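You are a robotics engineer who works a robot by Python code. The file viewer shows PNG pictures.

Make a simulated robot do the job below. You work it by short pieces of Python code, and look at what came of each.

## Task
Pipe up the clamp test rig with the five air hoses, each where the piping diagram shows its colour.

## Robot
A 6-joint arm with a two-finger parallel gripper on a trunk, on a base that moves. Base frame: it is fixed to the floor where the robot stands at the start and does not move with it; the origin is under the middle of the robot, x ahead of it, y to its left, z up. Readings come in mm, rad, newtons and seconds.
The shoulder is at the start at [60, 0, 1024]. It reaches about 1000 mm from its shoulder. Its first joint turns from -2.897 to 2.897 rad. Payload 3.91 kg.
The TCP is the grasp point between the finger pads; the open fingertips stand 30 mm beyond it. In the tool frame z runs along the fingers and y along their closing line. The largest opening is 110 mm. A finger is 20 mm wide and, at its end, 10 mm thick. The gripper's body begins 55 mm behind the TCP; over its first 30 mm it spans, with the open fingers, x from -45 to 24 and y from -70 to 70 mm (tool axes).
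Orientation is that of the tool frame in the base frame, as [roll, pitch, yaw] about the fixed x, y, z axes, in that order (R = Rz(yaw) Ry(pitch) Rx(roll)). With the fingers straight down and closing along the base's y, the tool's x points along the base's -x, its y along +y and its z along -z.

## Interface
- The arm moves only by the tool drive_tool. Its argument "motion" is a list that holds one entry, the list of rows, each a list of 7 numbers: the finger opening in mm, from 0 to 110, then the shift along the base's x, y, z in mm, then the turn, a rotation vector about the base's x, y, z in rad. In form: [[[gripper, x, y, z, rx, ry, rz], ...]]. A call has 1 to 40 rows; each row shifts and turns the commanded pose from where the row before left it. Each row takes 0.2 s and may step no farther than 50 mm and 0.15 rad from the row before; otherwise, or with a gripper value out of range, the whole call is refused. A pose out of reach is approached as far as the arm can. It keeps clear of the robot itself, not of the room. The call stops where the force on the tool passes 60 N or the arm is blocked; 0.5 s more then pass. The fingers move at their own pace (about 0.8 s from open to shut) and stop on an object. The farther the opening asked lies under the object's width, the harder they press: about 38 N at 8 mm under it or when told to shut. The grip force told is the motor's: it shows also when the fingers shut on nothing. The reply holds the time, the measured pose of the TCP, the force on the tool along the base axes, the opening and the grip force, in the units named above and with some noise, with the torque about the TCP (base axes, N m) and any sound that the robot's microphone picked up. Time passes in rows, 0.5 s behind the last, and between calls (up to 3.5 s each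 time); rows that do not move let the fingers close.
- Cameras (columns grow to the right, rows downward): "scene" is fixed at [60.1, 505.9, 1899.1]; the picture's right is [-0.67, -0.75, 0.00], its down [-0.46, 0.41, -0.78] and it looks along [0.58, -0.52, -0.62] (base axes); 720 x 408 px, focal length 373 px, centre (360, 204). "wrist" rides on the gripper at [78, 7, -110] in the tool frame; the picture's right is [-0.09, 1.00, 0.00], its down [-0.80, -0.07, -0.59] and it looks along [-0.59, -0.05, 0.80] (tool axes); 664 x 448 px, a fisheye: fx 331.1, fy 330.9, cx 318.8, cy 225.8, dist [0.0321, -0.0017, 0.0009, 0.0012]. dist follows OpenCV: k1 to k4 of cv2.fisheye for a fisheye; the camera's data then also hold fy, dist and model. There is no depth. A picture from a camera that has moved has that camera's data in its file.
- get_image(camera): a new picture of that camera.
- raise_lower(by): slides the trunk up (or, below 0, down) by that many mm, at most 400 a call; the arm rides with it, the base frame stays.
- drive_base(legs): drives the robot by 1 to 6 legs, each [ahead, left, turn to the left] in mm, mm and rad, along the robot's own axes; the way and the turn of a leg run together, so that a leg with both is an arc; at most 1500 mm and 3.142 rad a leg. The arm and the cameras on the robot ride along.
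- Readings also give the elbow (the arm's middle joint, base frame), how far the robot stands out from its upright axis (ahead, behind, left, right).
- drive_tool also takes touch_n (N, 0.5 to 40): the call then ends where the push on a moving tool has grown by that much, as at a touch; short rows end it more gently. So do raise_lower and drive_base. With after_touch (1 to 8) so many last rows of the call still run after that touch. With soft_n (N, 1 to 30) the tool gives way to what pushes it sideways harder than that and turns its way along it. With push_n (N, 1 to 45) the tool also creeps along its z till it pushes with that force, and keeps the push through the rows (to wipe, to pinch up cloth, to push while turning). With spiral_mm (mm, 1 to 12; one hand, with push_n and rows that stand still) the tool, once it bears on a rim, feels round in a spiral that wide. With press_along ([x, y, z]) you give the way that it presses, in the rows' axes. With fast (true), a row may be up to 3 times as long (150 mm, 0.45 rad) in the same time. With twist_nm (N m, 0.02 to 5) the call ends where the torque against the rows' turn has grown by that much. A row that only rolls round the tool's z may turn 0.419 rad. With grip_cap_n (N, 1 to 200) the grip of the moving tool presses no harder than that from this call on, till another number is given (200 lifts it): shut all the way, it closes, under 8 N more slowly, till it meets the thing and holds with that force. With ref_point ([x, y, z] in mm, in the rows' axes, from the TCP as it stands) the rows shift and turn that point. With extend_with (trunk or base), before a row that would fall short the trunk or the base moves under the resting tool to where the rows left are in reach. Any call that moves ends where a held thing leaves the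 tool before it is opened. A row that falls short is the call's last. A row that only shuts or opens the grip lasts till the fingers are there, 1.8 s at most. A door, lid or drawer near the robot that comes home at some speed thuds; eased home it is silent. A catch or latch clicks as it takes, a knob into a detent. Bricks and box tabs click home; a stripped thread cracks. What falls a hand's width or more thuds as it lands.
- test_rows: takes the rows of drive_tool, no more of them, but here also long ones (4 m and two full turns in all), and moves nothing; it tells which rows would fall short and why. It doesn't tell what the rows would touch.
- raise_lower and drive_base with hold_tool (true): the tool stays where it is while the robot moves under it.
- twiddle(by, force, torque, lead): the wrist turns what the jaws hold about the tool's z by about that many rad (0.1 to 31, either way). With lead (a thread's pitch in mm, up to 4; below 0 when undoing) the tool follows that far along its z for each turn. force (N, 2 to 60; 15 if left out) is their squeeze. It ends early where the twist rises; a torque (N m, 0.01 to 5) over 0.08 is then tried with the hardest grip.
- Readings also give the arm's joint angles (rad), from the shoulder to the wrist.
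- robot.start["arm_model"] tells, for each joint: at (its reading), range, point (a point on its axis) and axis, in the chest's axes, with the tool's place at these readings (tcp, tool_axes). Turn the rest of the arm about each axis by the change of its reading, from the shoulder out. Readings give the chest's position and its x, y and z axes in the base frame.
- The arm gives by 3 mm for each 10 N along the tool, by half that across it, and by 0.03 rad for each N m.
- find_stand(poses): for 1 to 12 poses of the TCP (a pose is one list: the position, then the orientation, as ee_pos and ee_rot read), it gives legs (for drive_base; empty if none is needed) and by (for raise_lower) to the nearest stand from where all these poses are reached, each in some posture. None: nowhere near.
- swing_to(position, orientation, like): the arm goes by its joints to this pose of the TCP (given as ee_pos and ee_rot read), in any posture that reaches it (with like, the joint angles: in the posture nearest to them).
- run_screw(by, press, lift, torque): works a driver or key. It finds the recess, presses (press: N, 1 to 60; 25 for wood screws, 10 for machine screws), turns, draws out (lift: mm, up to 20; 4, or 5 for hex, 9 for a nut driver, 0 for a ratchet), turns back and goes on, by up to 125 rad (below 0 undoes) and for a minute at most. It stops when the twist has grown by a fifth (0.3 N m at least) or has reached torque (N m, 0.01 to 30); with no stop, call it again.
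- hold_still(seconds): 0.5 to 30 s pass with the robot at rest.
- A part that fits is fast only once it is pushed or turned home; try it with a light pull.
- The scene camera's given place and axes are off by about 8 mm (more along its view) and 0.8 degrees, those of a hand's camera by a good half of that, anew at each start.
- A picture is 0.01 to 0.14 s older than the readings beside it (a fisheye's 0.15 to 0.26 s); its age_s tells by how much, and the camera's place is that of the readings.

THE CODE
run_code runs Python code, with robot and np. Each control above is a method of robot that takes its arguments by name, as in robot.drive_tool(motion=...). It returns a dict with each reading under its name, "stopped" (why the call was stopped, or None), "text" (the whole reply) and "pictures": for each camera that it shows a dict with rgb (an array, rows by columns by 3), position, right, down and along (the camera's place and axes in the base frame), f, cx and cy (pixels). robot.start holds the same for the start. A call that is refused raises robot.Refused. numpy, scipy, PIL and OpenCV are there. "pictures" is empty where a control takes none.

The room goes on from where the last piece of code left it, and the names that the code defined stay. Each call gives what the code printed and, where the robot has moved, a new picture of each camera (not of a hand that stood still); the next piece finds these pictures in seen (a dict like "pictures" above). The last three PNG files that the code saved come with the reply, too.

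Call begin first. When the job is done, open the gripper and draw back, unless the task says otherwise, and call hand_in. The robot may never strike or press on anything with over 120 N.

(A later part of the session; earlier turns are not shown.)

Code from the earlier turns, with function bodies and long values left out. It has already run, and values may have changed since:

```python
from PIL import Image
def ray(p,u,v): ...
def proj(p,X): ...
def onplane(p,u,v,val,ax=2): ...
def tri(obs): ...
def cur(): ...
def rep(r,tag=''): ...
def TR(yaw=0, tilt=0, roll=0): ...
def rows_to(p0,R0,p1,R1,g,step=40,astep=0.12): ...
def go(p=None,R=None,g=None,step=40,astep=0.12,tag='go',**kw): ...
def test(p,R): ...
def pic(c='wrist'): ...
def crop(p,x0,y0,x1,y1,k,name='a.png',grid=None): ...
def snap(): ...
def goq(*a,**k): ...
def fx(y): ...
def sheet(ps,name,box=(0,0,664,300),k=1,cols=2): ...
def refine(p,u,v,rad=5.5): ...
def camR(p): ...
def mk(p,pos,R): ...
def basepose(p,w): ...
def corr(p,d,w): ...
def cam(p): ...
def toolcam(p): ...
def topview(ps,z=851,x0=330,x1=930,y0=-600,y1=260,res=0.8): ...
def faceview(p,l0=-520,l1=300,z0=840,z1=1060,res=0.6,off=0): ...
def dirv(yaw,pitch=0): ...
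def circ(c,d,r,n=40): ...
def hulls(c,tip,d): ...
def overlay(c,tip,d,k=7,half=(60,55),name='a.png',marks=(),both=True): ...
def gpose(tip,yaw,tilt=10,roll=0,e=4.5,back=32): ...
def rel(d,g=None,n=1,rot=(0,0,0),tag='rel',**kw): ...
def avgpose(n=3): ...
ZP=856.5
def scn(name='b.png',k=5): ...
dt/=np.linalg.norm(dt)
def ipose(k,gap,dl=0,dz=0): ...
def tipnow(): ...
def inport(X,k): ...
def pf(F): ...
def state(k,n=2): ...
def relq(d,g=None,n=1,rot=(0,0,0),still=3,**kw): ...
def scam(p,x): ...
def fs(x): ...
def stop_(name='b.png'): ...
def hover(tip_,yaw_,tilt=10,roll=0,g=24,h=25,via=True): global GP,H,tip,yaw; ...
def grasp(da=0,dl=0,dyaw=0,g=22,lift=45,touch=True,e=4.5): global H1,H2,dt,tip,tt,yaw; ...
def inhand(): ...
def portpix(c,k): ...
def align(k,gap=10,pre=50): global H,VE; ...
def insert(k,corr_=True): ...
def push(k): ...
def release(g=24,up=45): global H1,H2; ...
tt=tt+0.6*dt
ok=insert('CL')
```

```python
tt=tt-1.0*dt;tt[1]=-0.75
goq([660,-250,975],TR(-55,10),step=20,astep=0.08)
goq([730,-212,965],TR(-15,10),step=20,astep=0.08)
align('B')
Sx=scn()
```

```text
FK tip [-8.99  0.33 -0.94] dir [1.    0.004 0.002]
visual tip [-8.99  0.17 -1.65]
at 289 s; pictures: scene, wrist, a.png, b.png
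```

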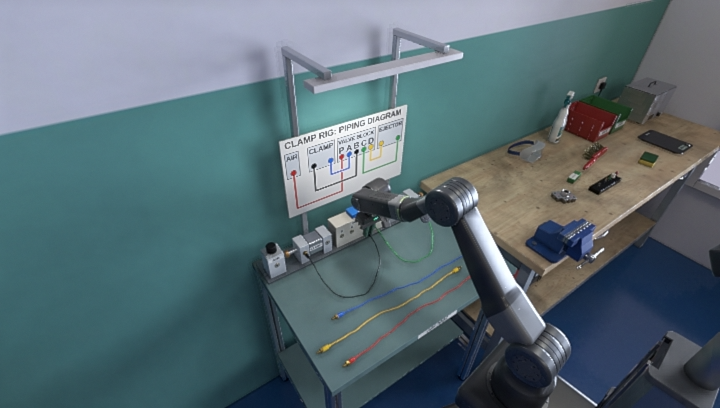

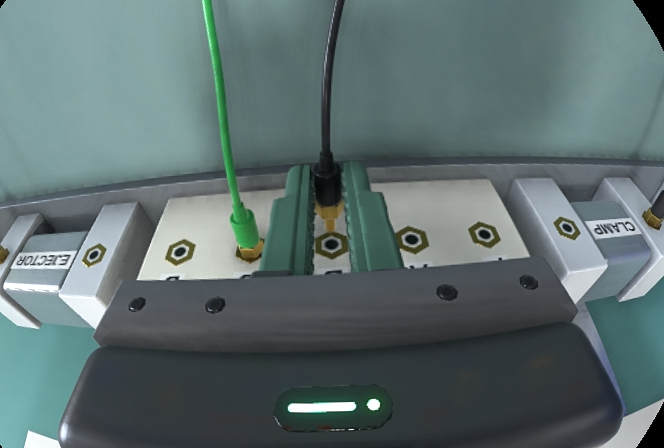

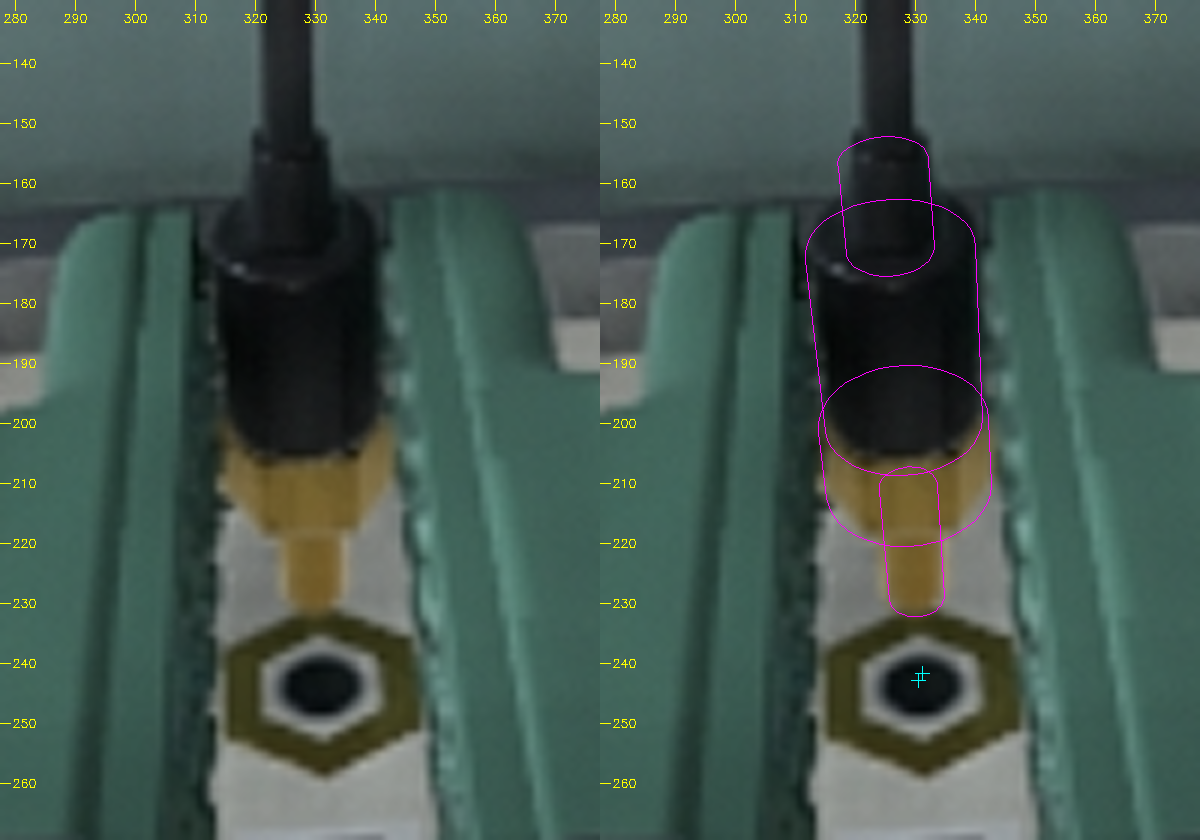

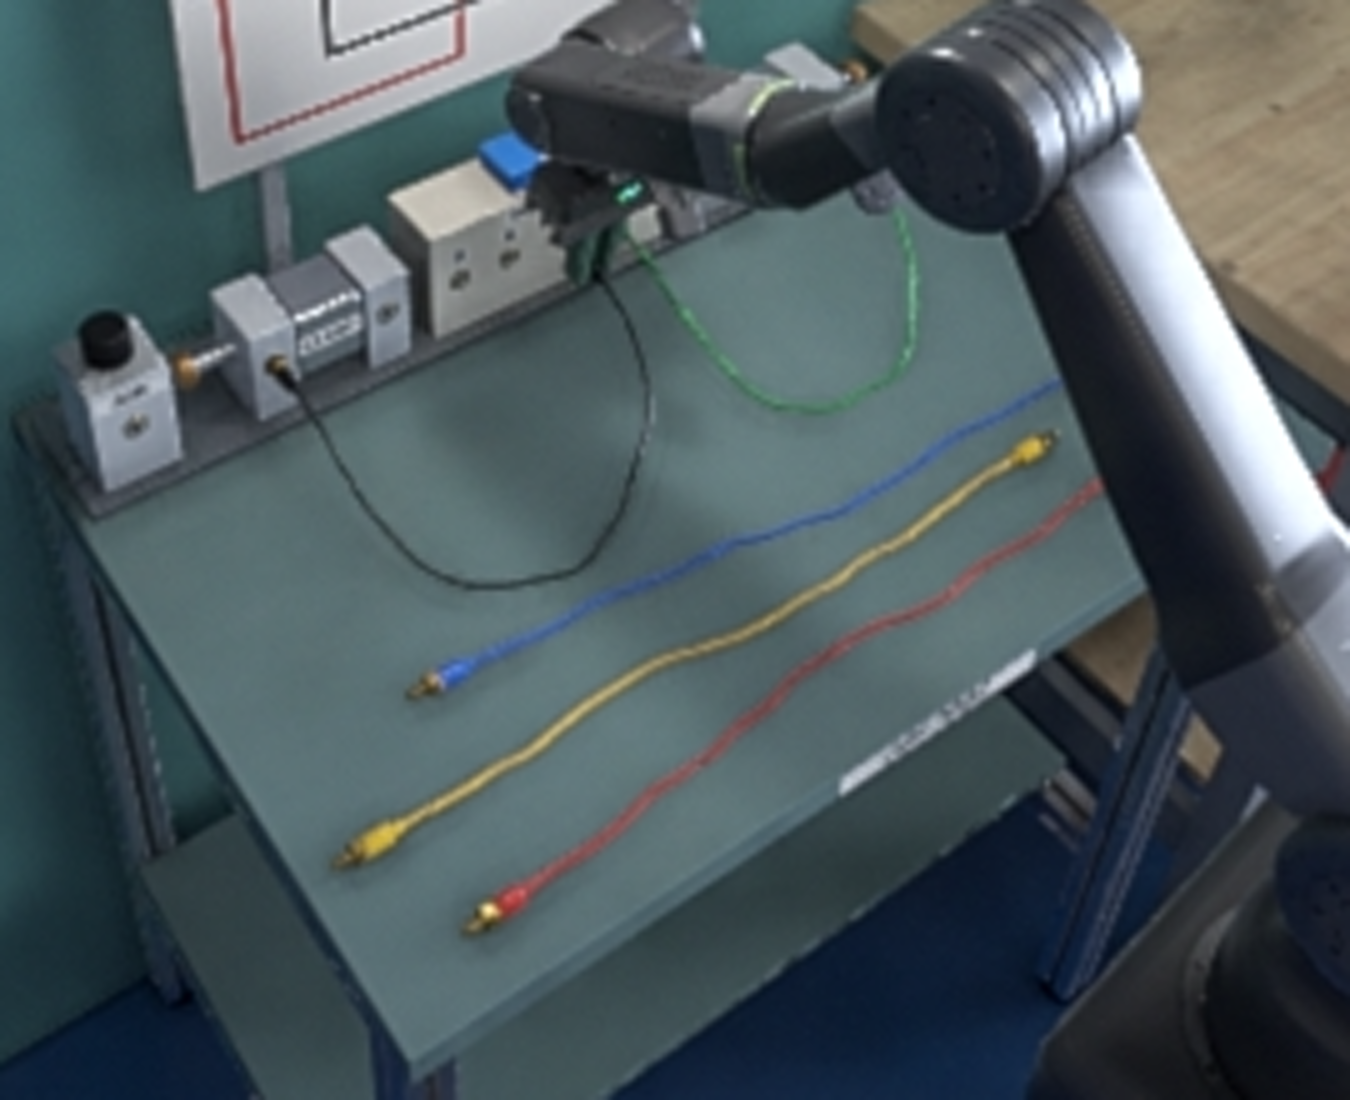

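```python
VE[2]=-1.1
ok=insert('B');print(ok)
if ok:
    release();Image.open('a.png').save('c.png')
    goq([760,-210,1020],None)
    goq([660,-40,1020],TR(45,10))
    hover((630,96),81)
```

```text
pre [-2.8   0.8  -0.44] [ 0.   0.4 -0.6] []
touch [6.18 0.64 0.58] [-3.7 -0.6 -0.5]
 push [ 8.17  0.5  -0.25] [-3.1 -0.9  0.2] 13.3 []
 push [9.37 0.96 0.37] [-4.1 -0.9  0.1] 13.3 []
 push [ 9.49 -0.4   0.24] [-6.3 -1.3  1.7] 13.3 []
 push [10.5   0.2   1.37] [-8.8  0.1  3. ] 13.3 []
 push [11.01 -0.72  1.03] [-10.7   0.6   1.3] 13.3 []
 push [13.69  0.42  0.23] [-10.5   0.3   1.2] 13.3 []
 push [16.43  0.22  0.43] [-10.   -0.5   1.1] 13.3 ['heard: snap']
 push [15.99 -0.3  -0.47] [-11.4   0.9   0.8] 13.3 []
 push [16.02 -0.16 -0.48] [-13.9  -0.3   0.4] 13.3 []
 push [16.06 -0.17 -0.69] [-18.6  -0.3   1. ] 13.3 []
 ease [16.07 -0.19 -0.38] [ 0.4 -0.1 -0.1]
 pull [16.12 -0.12 -0.31] [ 2.4  0.7 -0.7] []
 pull [16.02 -0.15 -0.27] [ 4.8  0.4 -0.6] []
 home [16.17 -0.21 -0.51] [-13.6  -0.3   0.5] []
 rest [16.04 -0.25 -0.46] [-3.5 -0.4  0.6]
True
open [-0.8 -0.4 -0.1] 24.4 []
up [ 0.1 -0.   0.3] []
[623.1, 56.6, 904.8] [-0.475, 0.768, 0.0, 1.422, 0.182, 0.855, -1.051]
at 325 s; pictures: scene, wrist, c.png, a.png
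```

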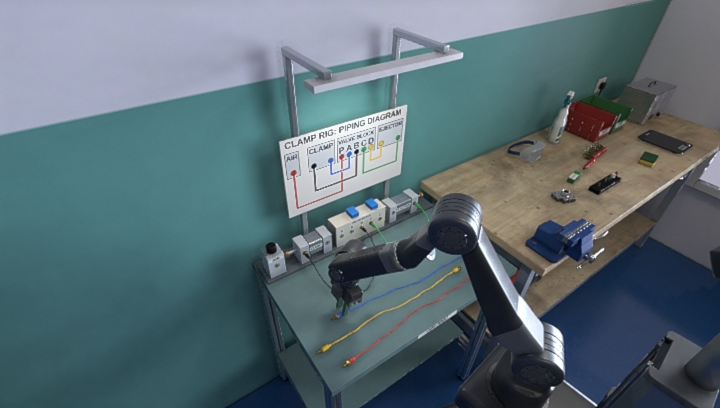

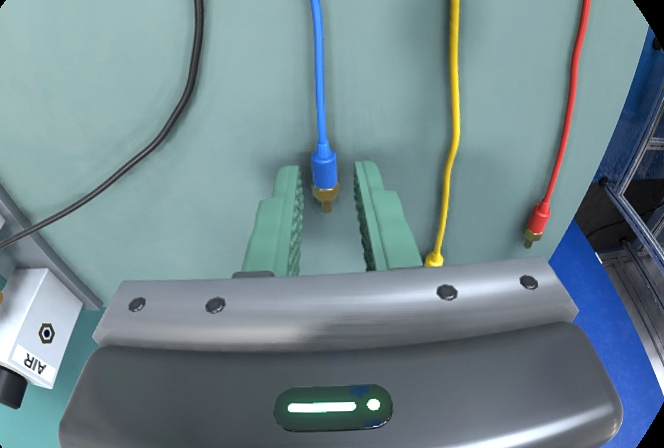

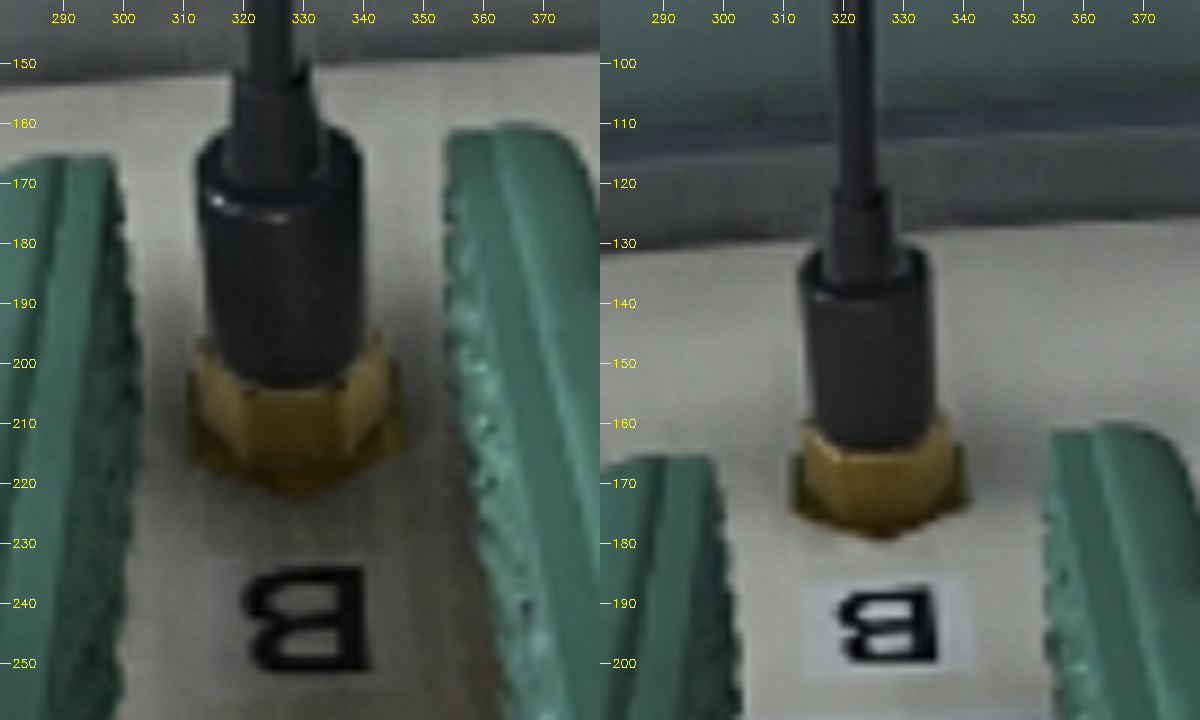

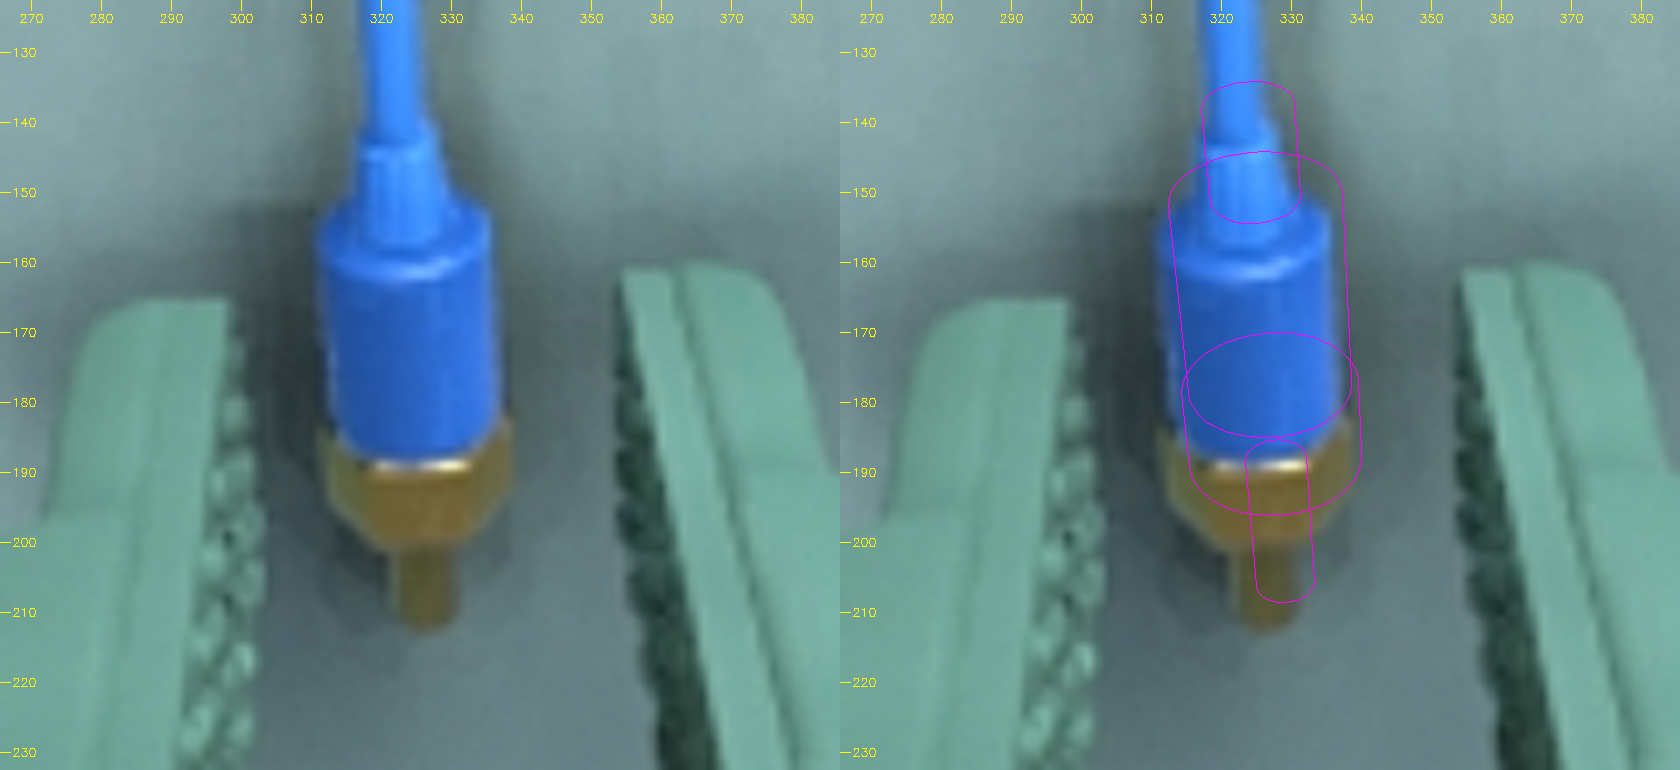

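```python
grasp(da=3.2,dl=-0.6)
```

```text
touch [625.9, 63.8, 882.0] planned [625.395  63.087 881.613] True
grip 13.1 38.4 [ 0.  -0.  -0.1] []
tt [-30.794   0.373  30.795] dt [-0.985  0.001  0.173]
lift 13.1 [-0.1 -0.8 -0.2] []
at 336 s; pictures: scene, wrist, a.png
```

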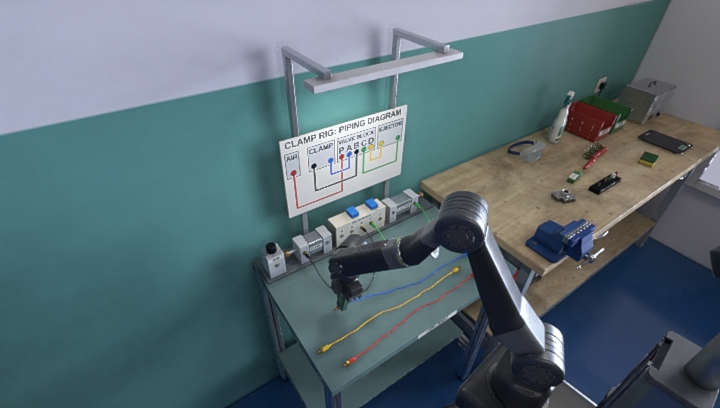

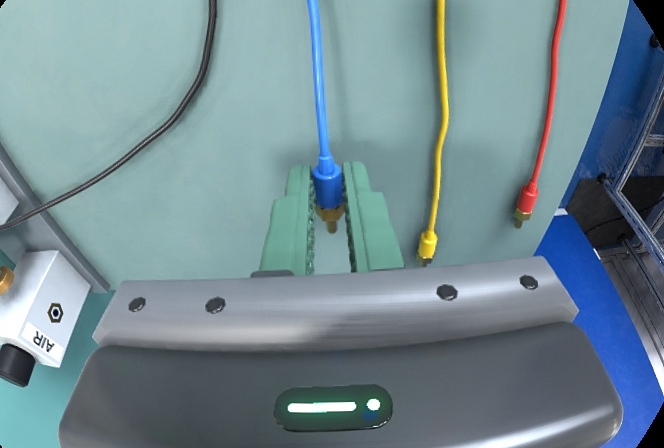

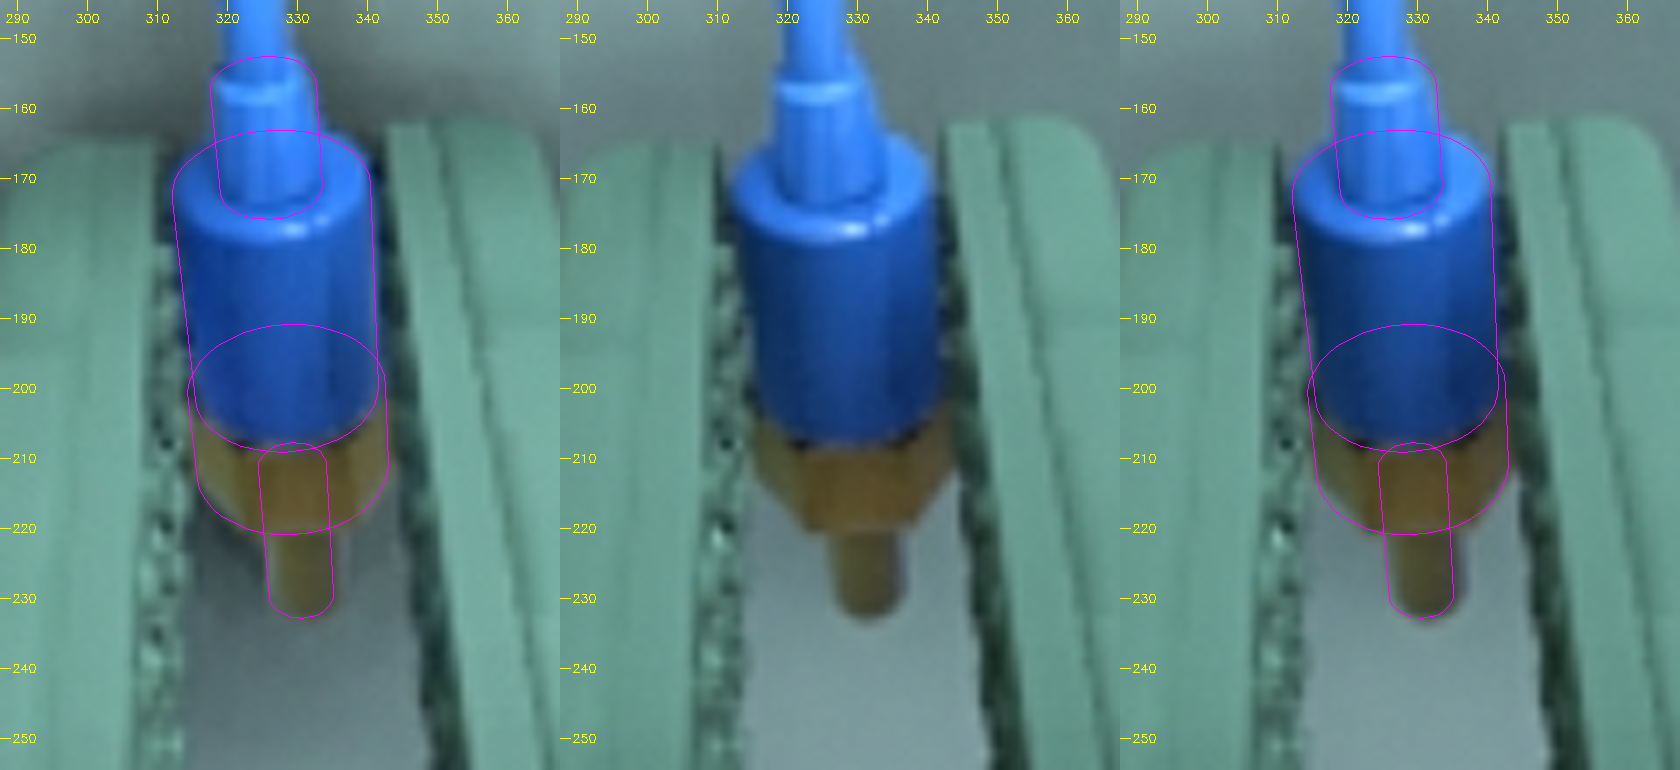

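```python
tt=tt+0.3*dt;tt[1]=-0.15
goq([625,40,1010],TR(75,10),step=20,astep=0.08)
goq([705,-10,1020],TR(45,10),step=20,astep=0.08)
goq([765,-55,985],TR(5,10),step=20,astep=0.08)
align('CR')
Sx=scn()
```

```text
FK tip [-11.    -0.73  -0.42] dir [ 1.    -0.003  0.006]
visual tip [-11.    -0.66  -0.1 ]
at 346 s; pictures: scene, wrist, a.png, b.png
```

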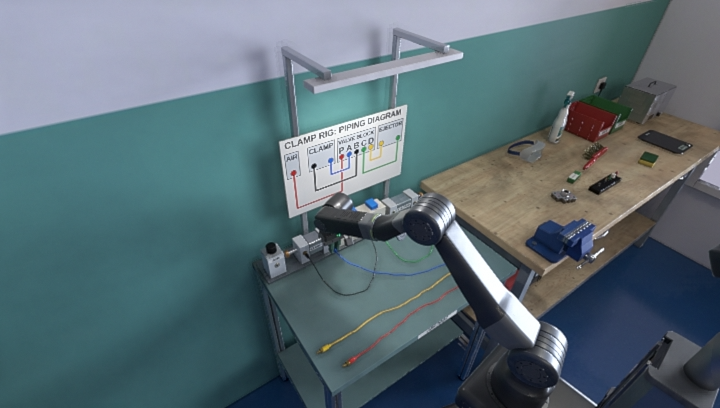

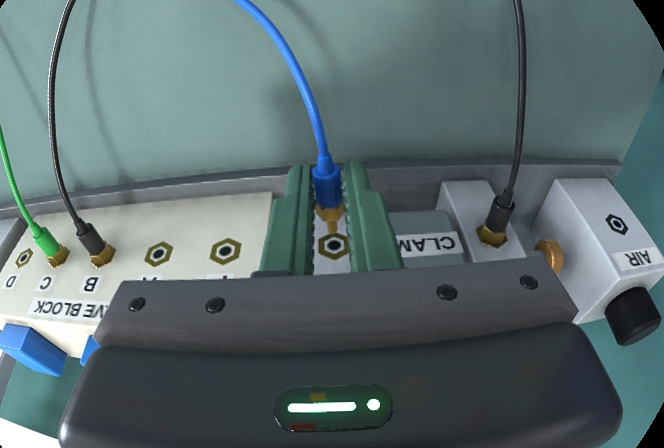

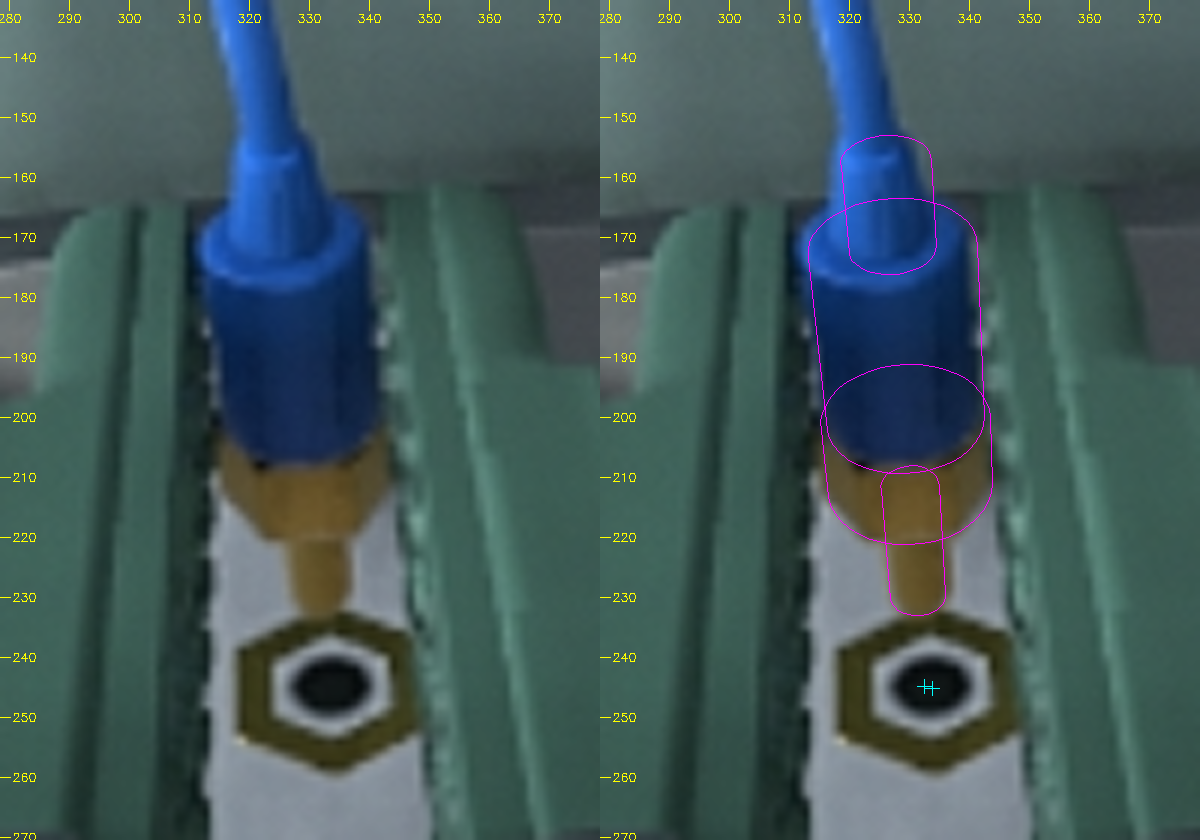

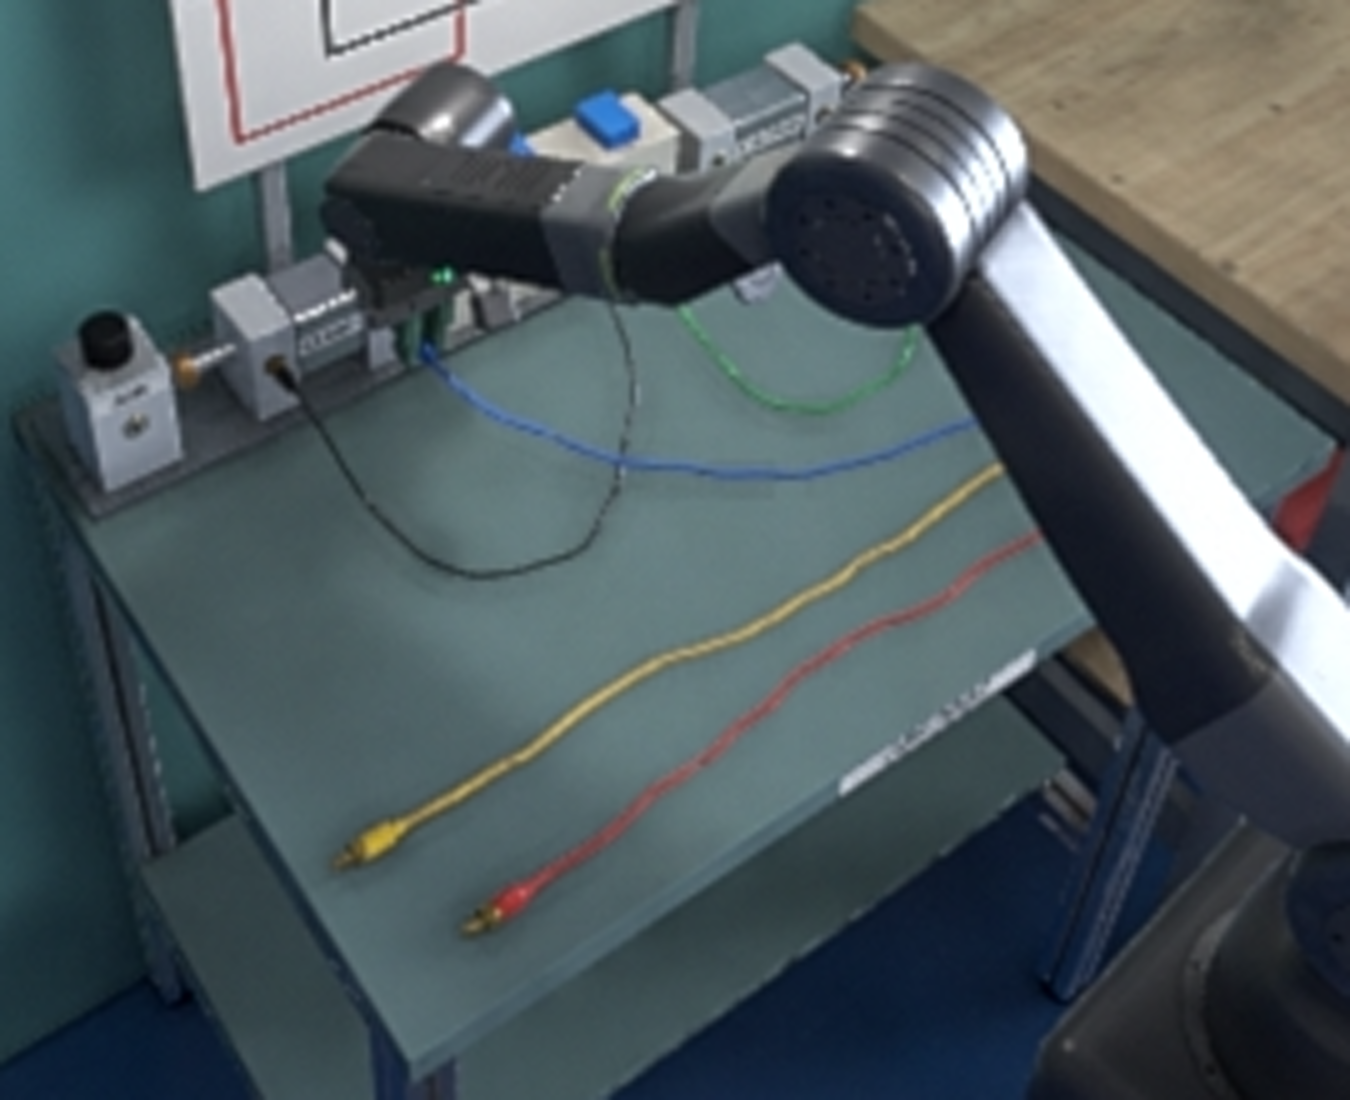

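```python
VE[1]=-0.4
ok=insert('CR');print(ok)
if ok:
    release()
    goq([770,-70,1030],None)
    goq([545,-400,1000],TR(-95,0),g=90)
    H=snap();c=cam(H)
    Image.fromarray(topview(c,z=ZP,x0=420,x1=620,y0=-540,y1=-300,res=0.2)).save('b.png')
```

```text
pre [-1.66  0.33  0.08] [-0.3 -0.1 -0.2] []
touch [ 3.32  0.04 -0.62] [-0.   0.2  0.1]
 push [ 4.5   1.1  -0.43] [-1.5 -1.9  0. ] 13.1 []
 push [ 6.42  0.3  -0.83] [-3.3 -1.5  1.2] 13.1 []
 push [ 5.89 -0.22 -0.37] [-4.8 -1.   0.3] 13.1 []
 push [9.46 0.55 1.  ] [-3.3 -1.3  1.2] 13.1 []
 push [10.6  -0.85 -0.47] [-5.8 -1.   1.1] 13.1 []
 push [ 9.41  0.2  -1.15] [-7.6 -1.   0.8] 13.1 []
 push [ 9.93  0.78 -0.83] [-10.2  -0.5   1.6] 13.1 []
 push [11.07  0.18  0.14] [-13.5  -1.2   1.3] 13.1 []
 push [13.26  0.65  0.18] [-11.5  -1.2   0.5] 13.1 []
 push [15.28 -0.26  0.84] [-10.5  -0.2   0.8] 13.1 ['heard: snap']
 push [15.54 -0.29  0.87] [-13.3   0.4   1.6] 13.1 []
 push [15.6  -0.26  0.79] [-17.6  -0.3   0.4] 13.1 []
 ease [15.65 -0.33  1.23] [-2.7  0.4  0.4]
 pull [15.64 -0.3   1.34] [ 1.   1.9 -0.5] []
 pull [15.67 -0.27  1.28] [ 3.6  1.8 -0.7] []
 pull [15.54 -0.26  1.39] [ 6.5  2.1 -1.8] []
 home [15.69 -0.28  1.14] [-13.7   1.6   3.1] []
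 rest [15.59 -0.43  1.23] [-3.   1.3  2. ]
True
open [-0.6  0.4  0.4] 24.4 []
up [ 0.2 -0.4  0.1] []
at 380 s; pictures: scene, wrist, a.png, b.png
```

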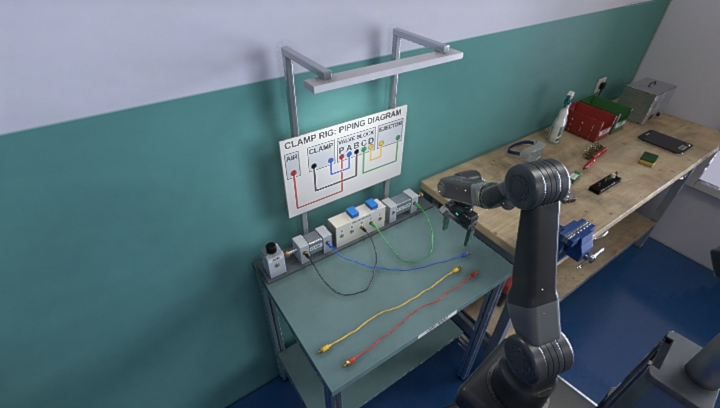

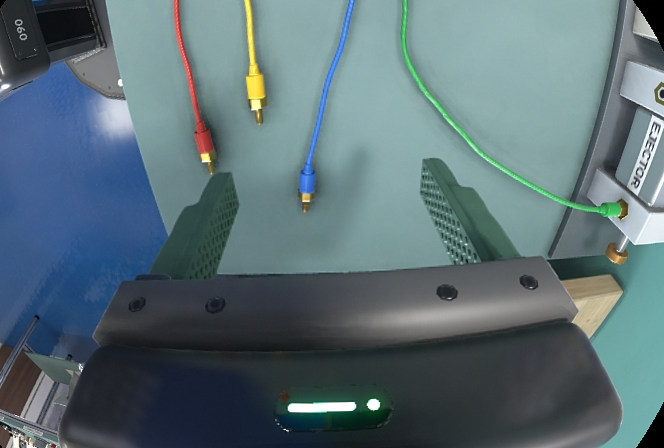

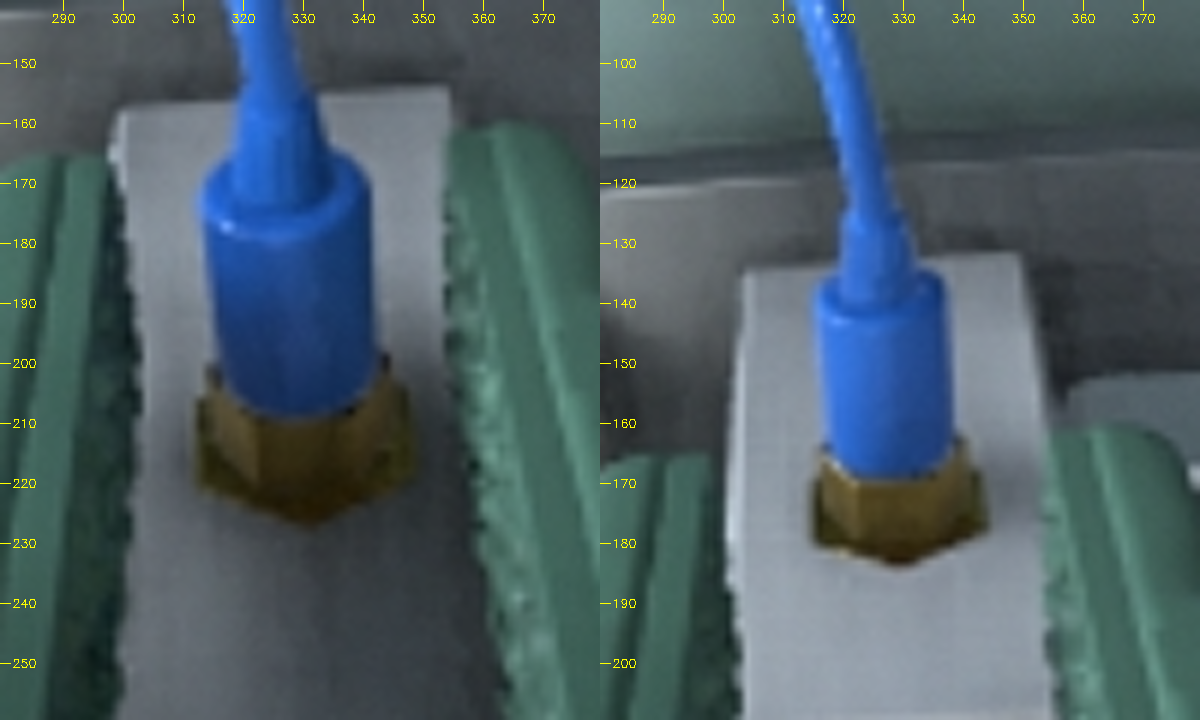

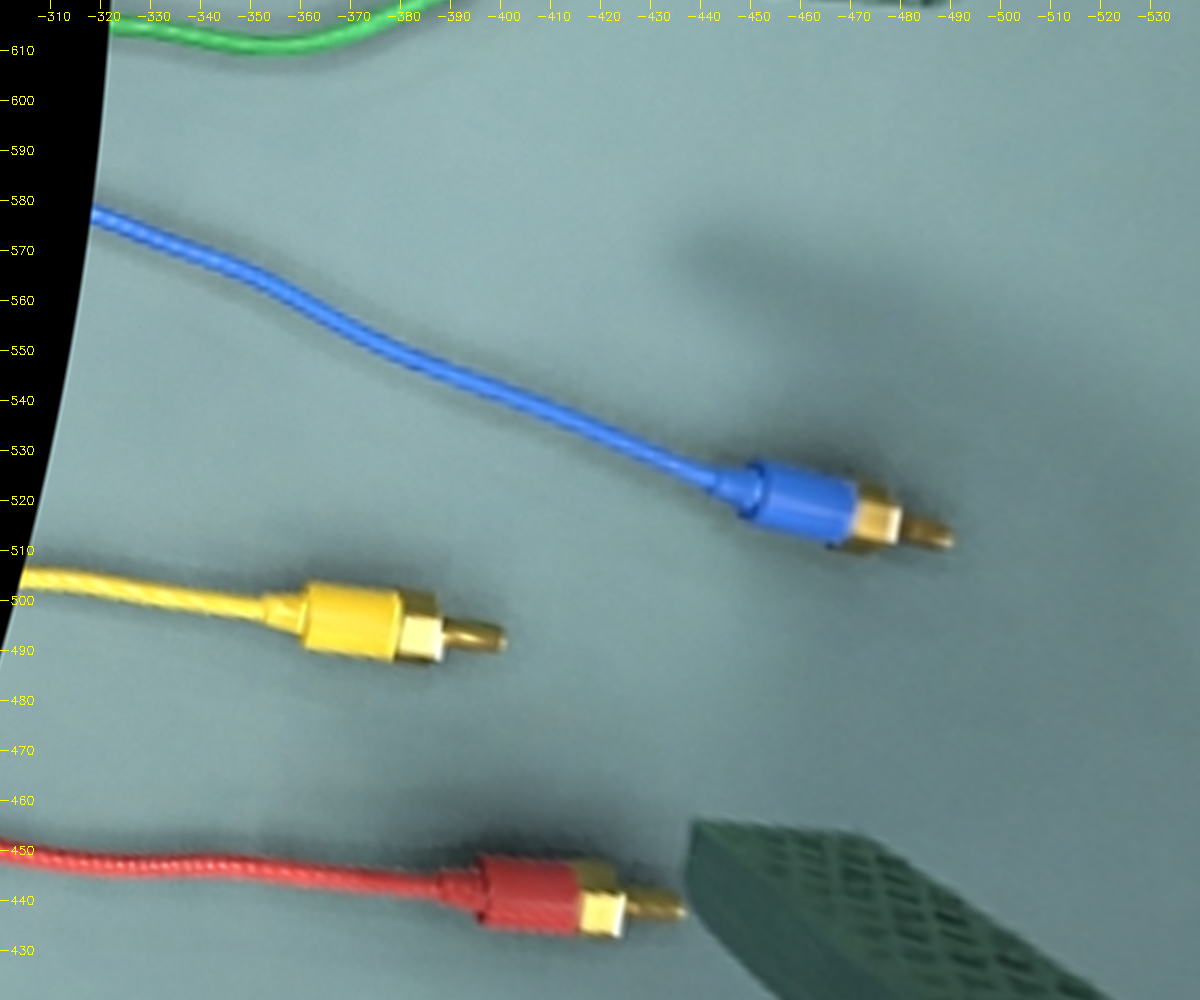

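```python
hover((512,-490.5),-103.4)
```

```text
[521.2, -449.5, 906.4] [0.433, 0.698, 0.0, 1.648, -0.246, 0.771, 1.543]
at 385 s; pictures: scene, wrist, a.png
```

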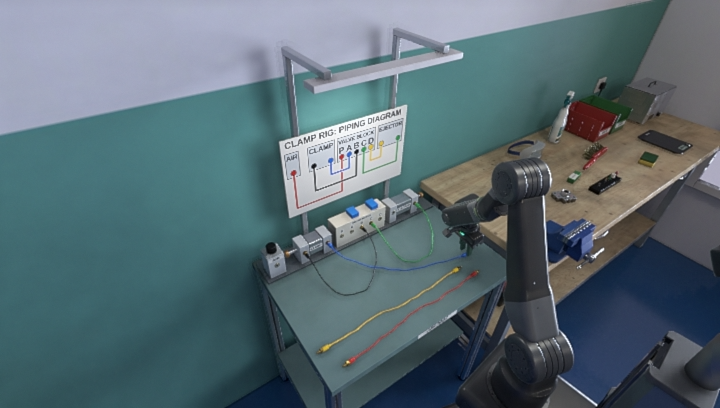

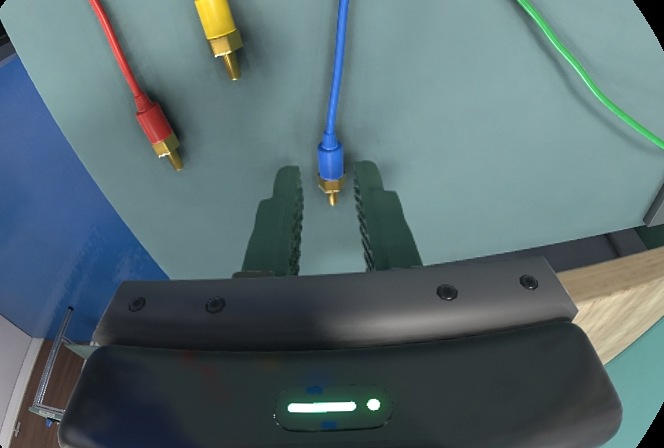

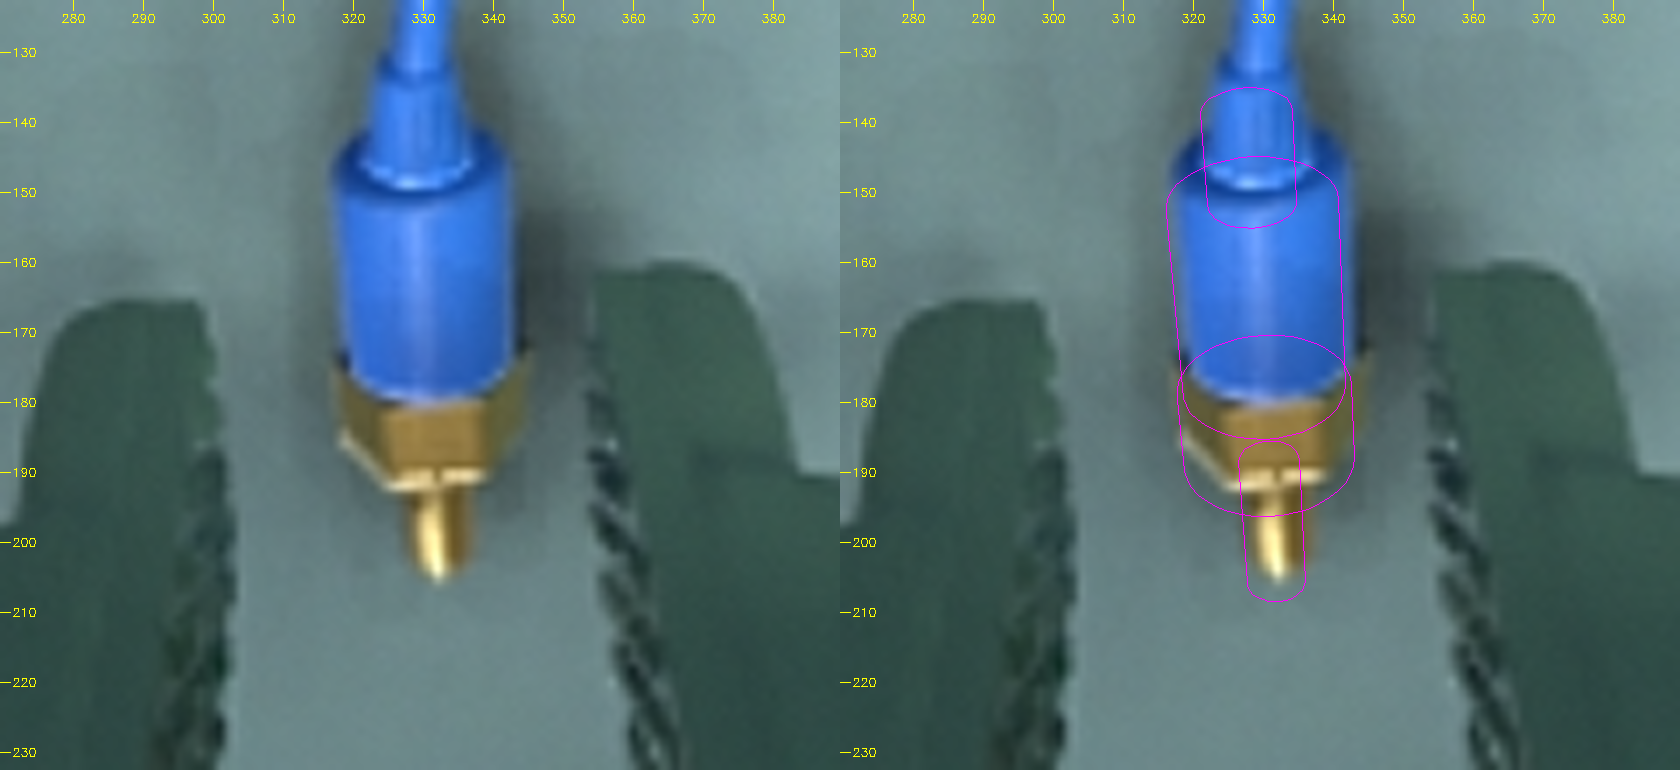

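```python
grasp(da=-2.0,dl=1.0,lift=35)
```

```text
touch [521.3, -454.5, 881.8] planned [ 521.878 -453.35   881.613] True
grip 13.3 38.2 [0.  0.  0.2] []
tt [-29.804   0.088  31.095] dt [-0.985 -0.002  0.172]
lift 13.3 [-0.5 -0.8 -1.1] []
at 396 s; pictures: scene, wrist, a.png
```

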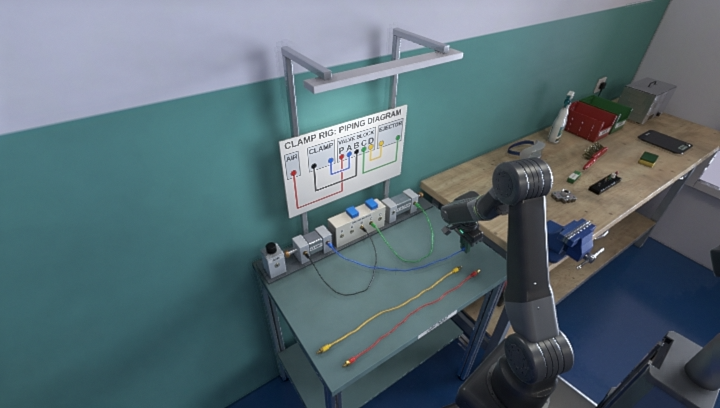

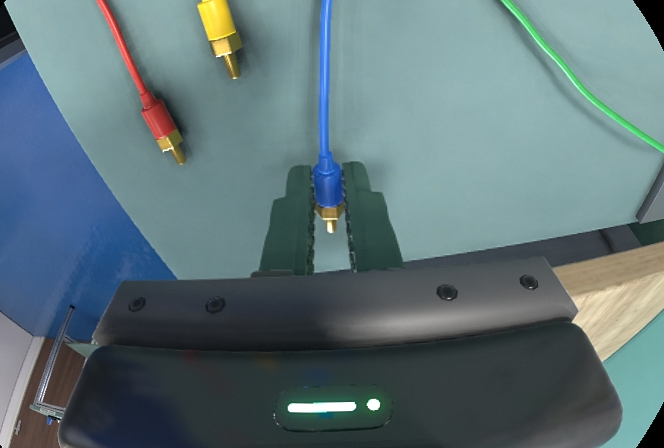

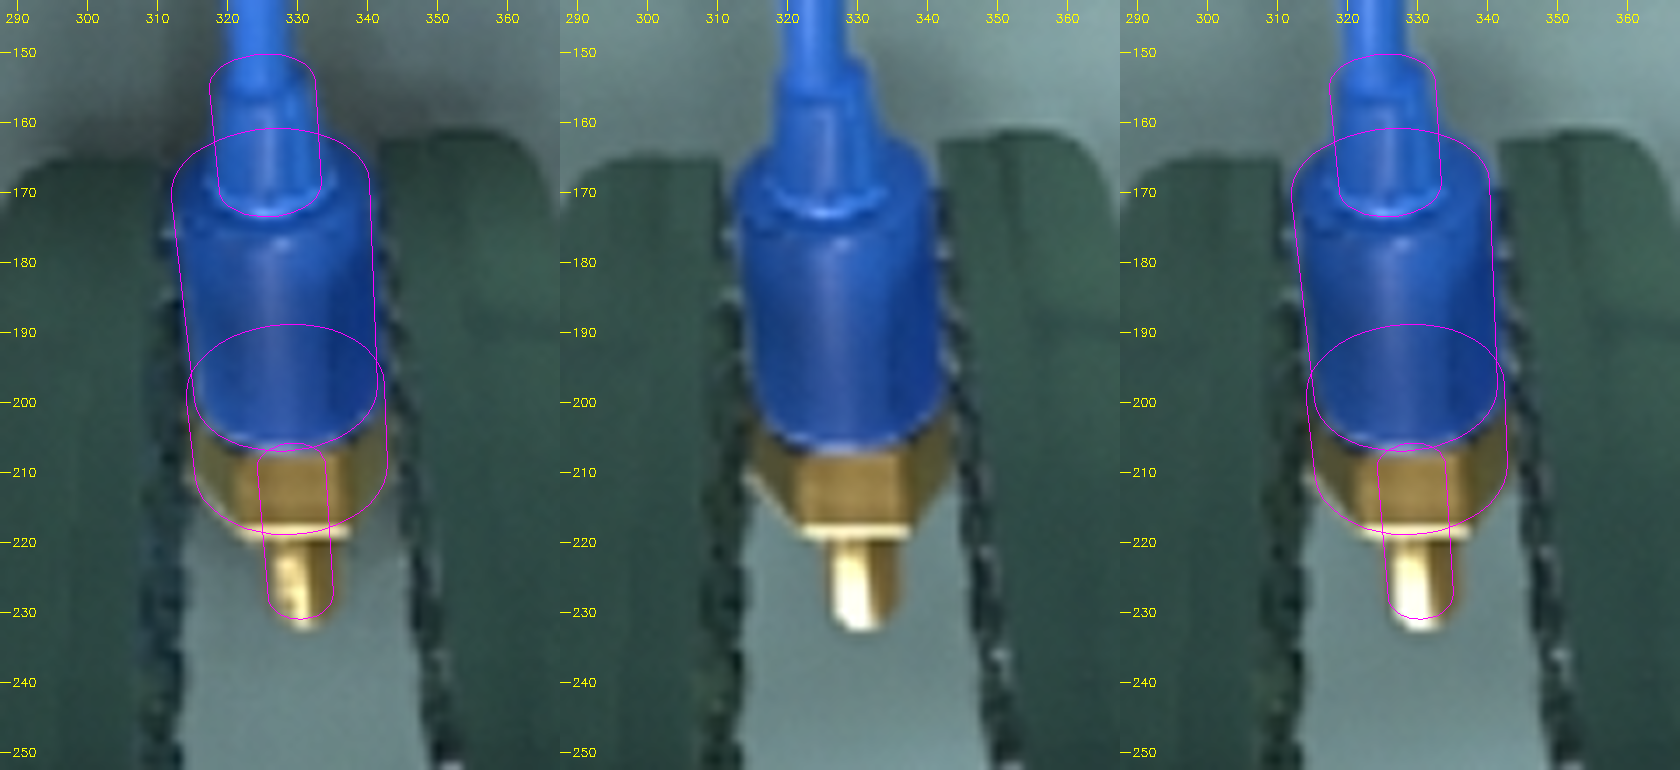

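```python
tt=tt+0.9*dt;tt[1]=-0.3
goq([570,-390,975],TR(-92,10),step=20,astep=0.08)
goq([670,-265,990],TR(-50,10),step=20,astep=0.08)
goq([745,-170,980],TR(-12,10),step=20,astep=0.08)
align('A')
Sx=scn()
```

```text
FK tip [-10.83   1.65  -1.04] dir [ 1.     0.002 -0.006]
visual tip [-10.83   1.89  -1.03]
at 408 s; pictures: scene, wrist, a.png, b.png
```

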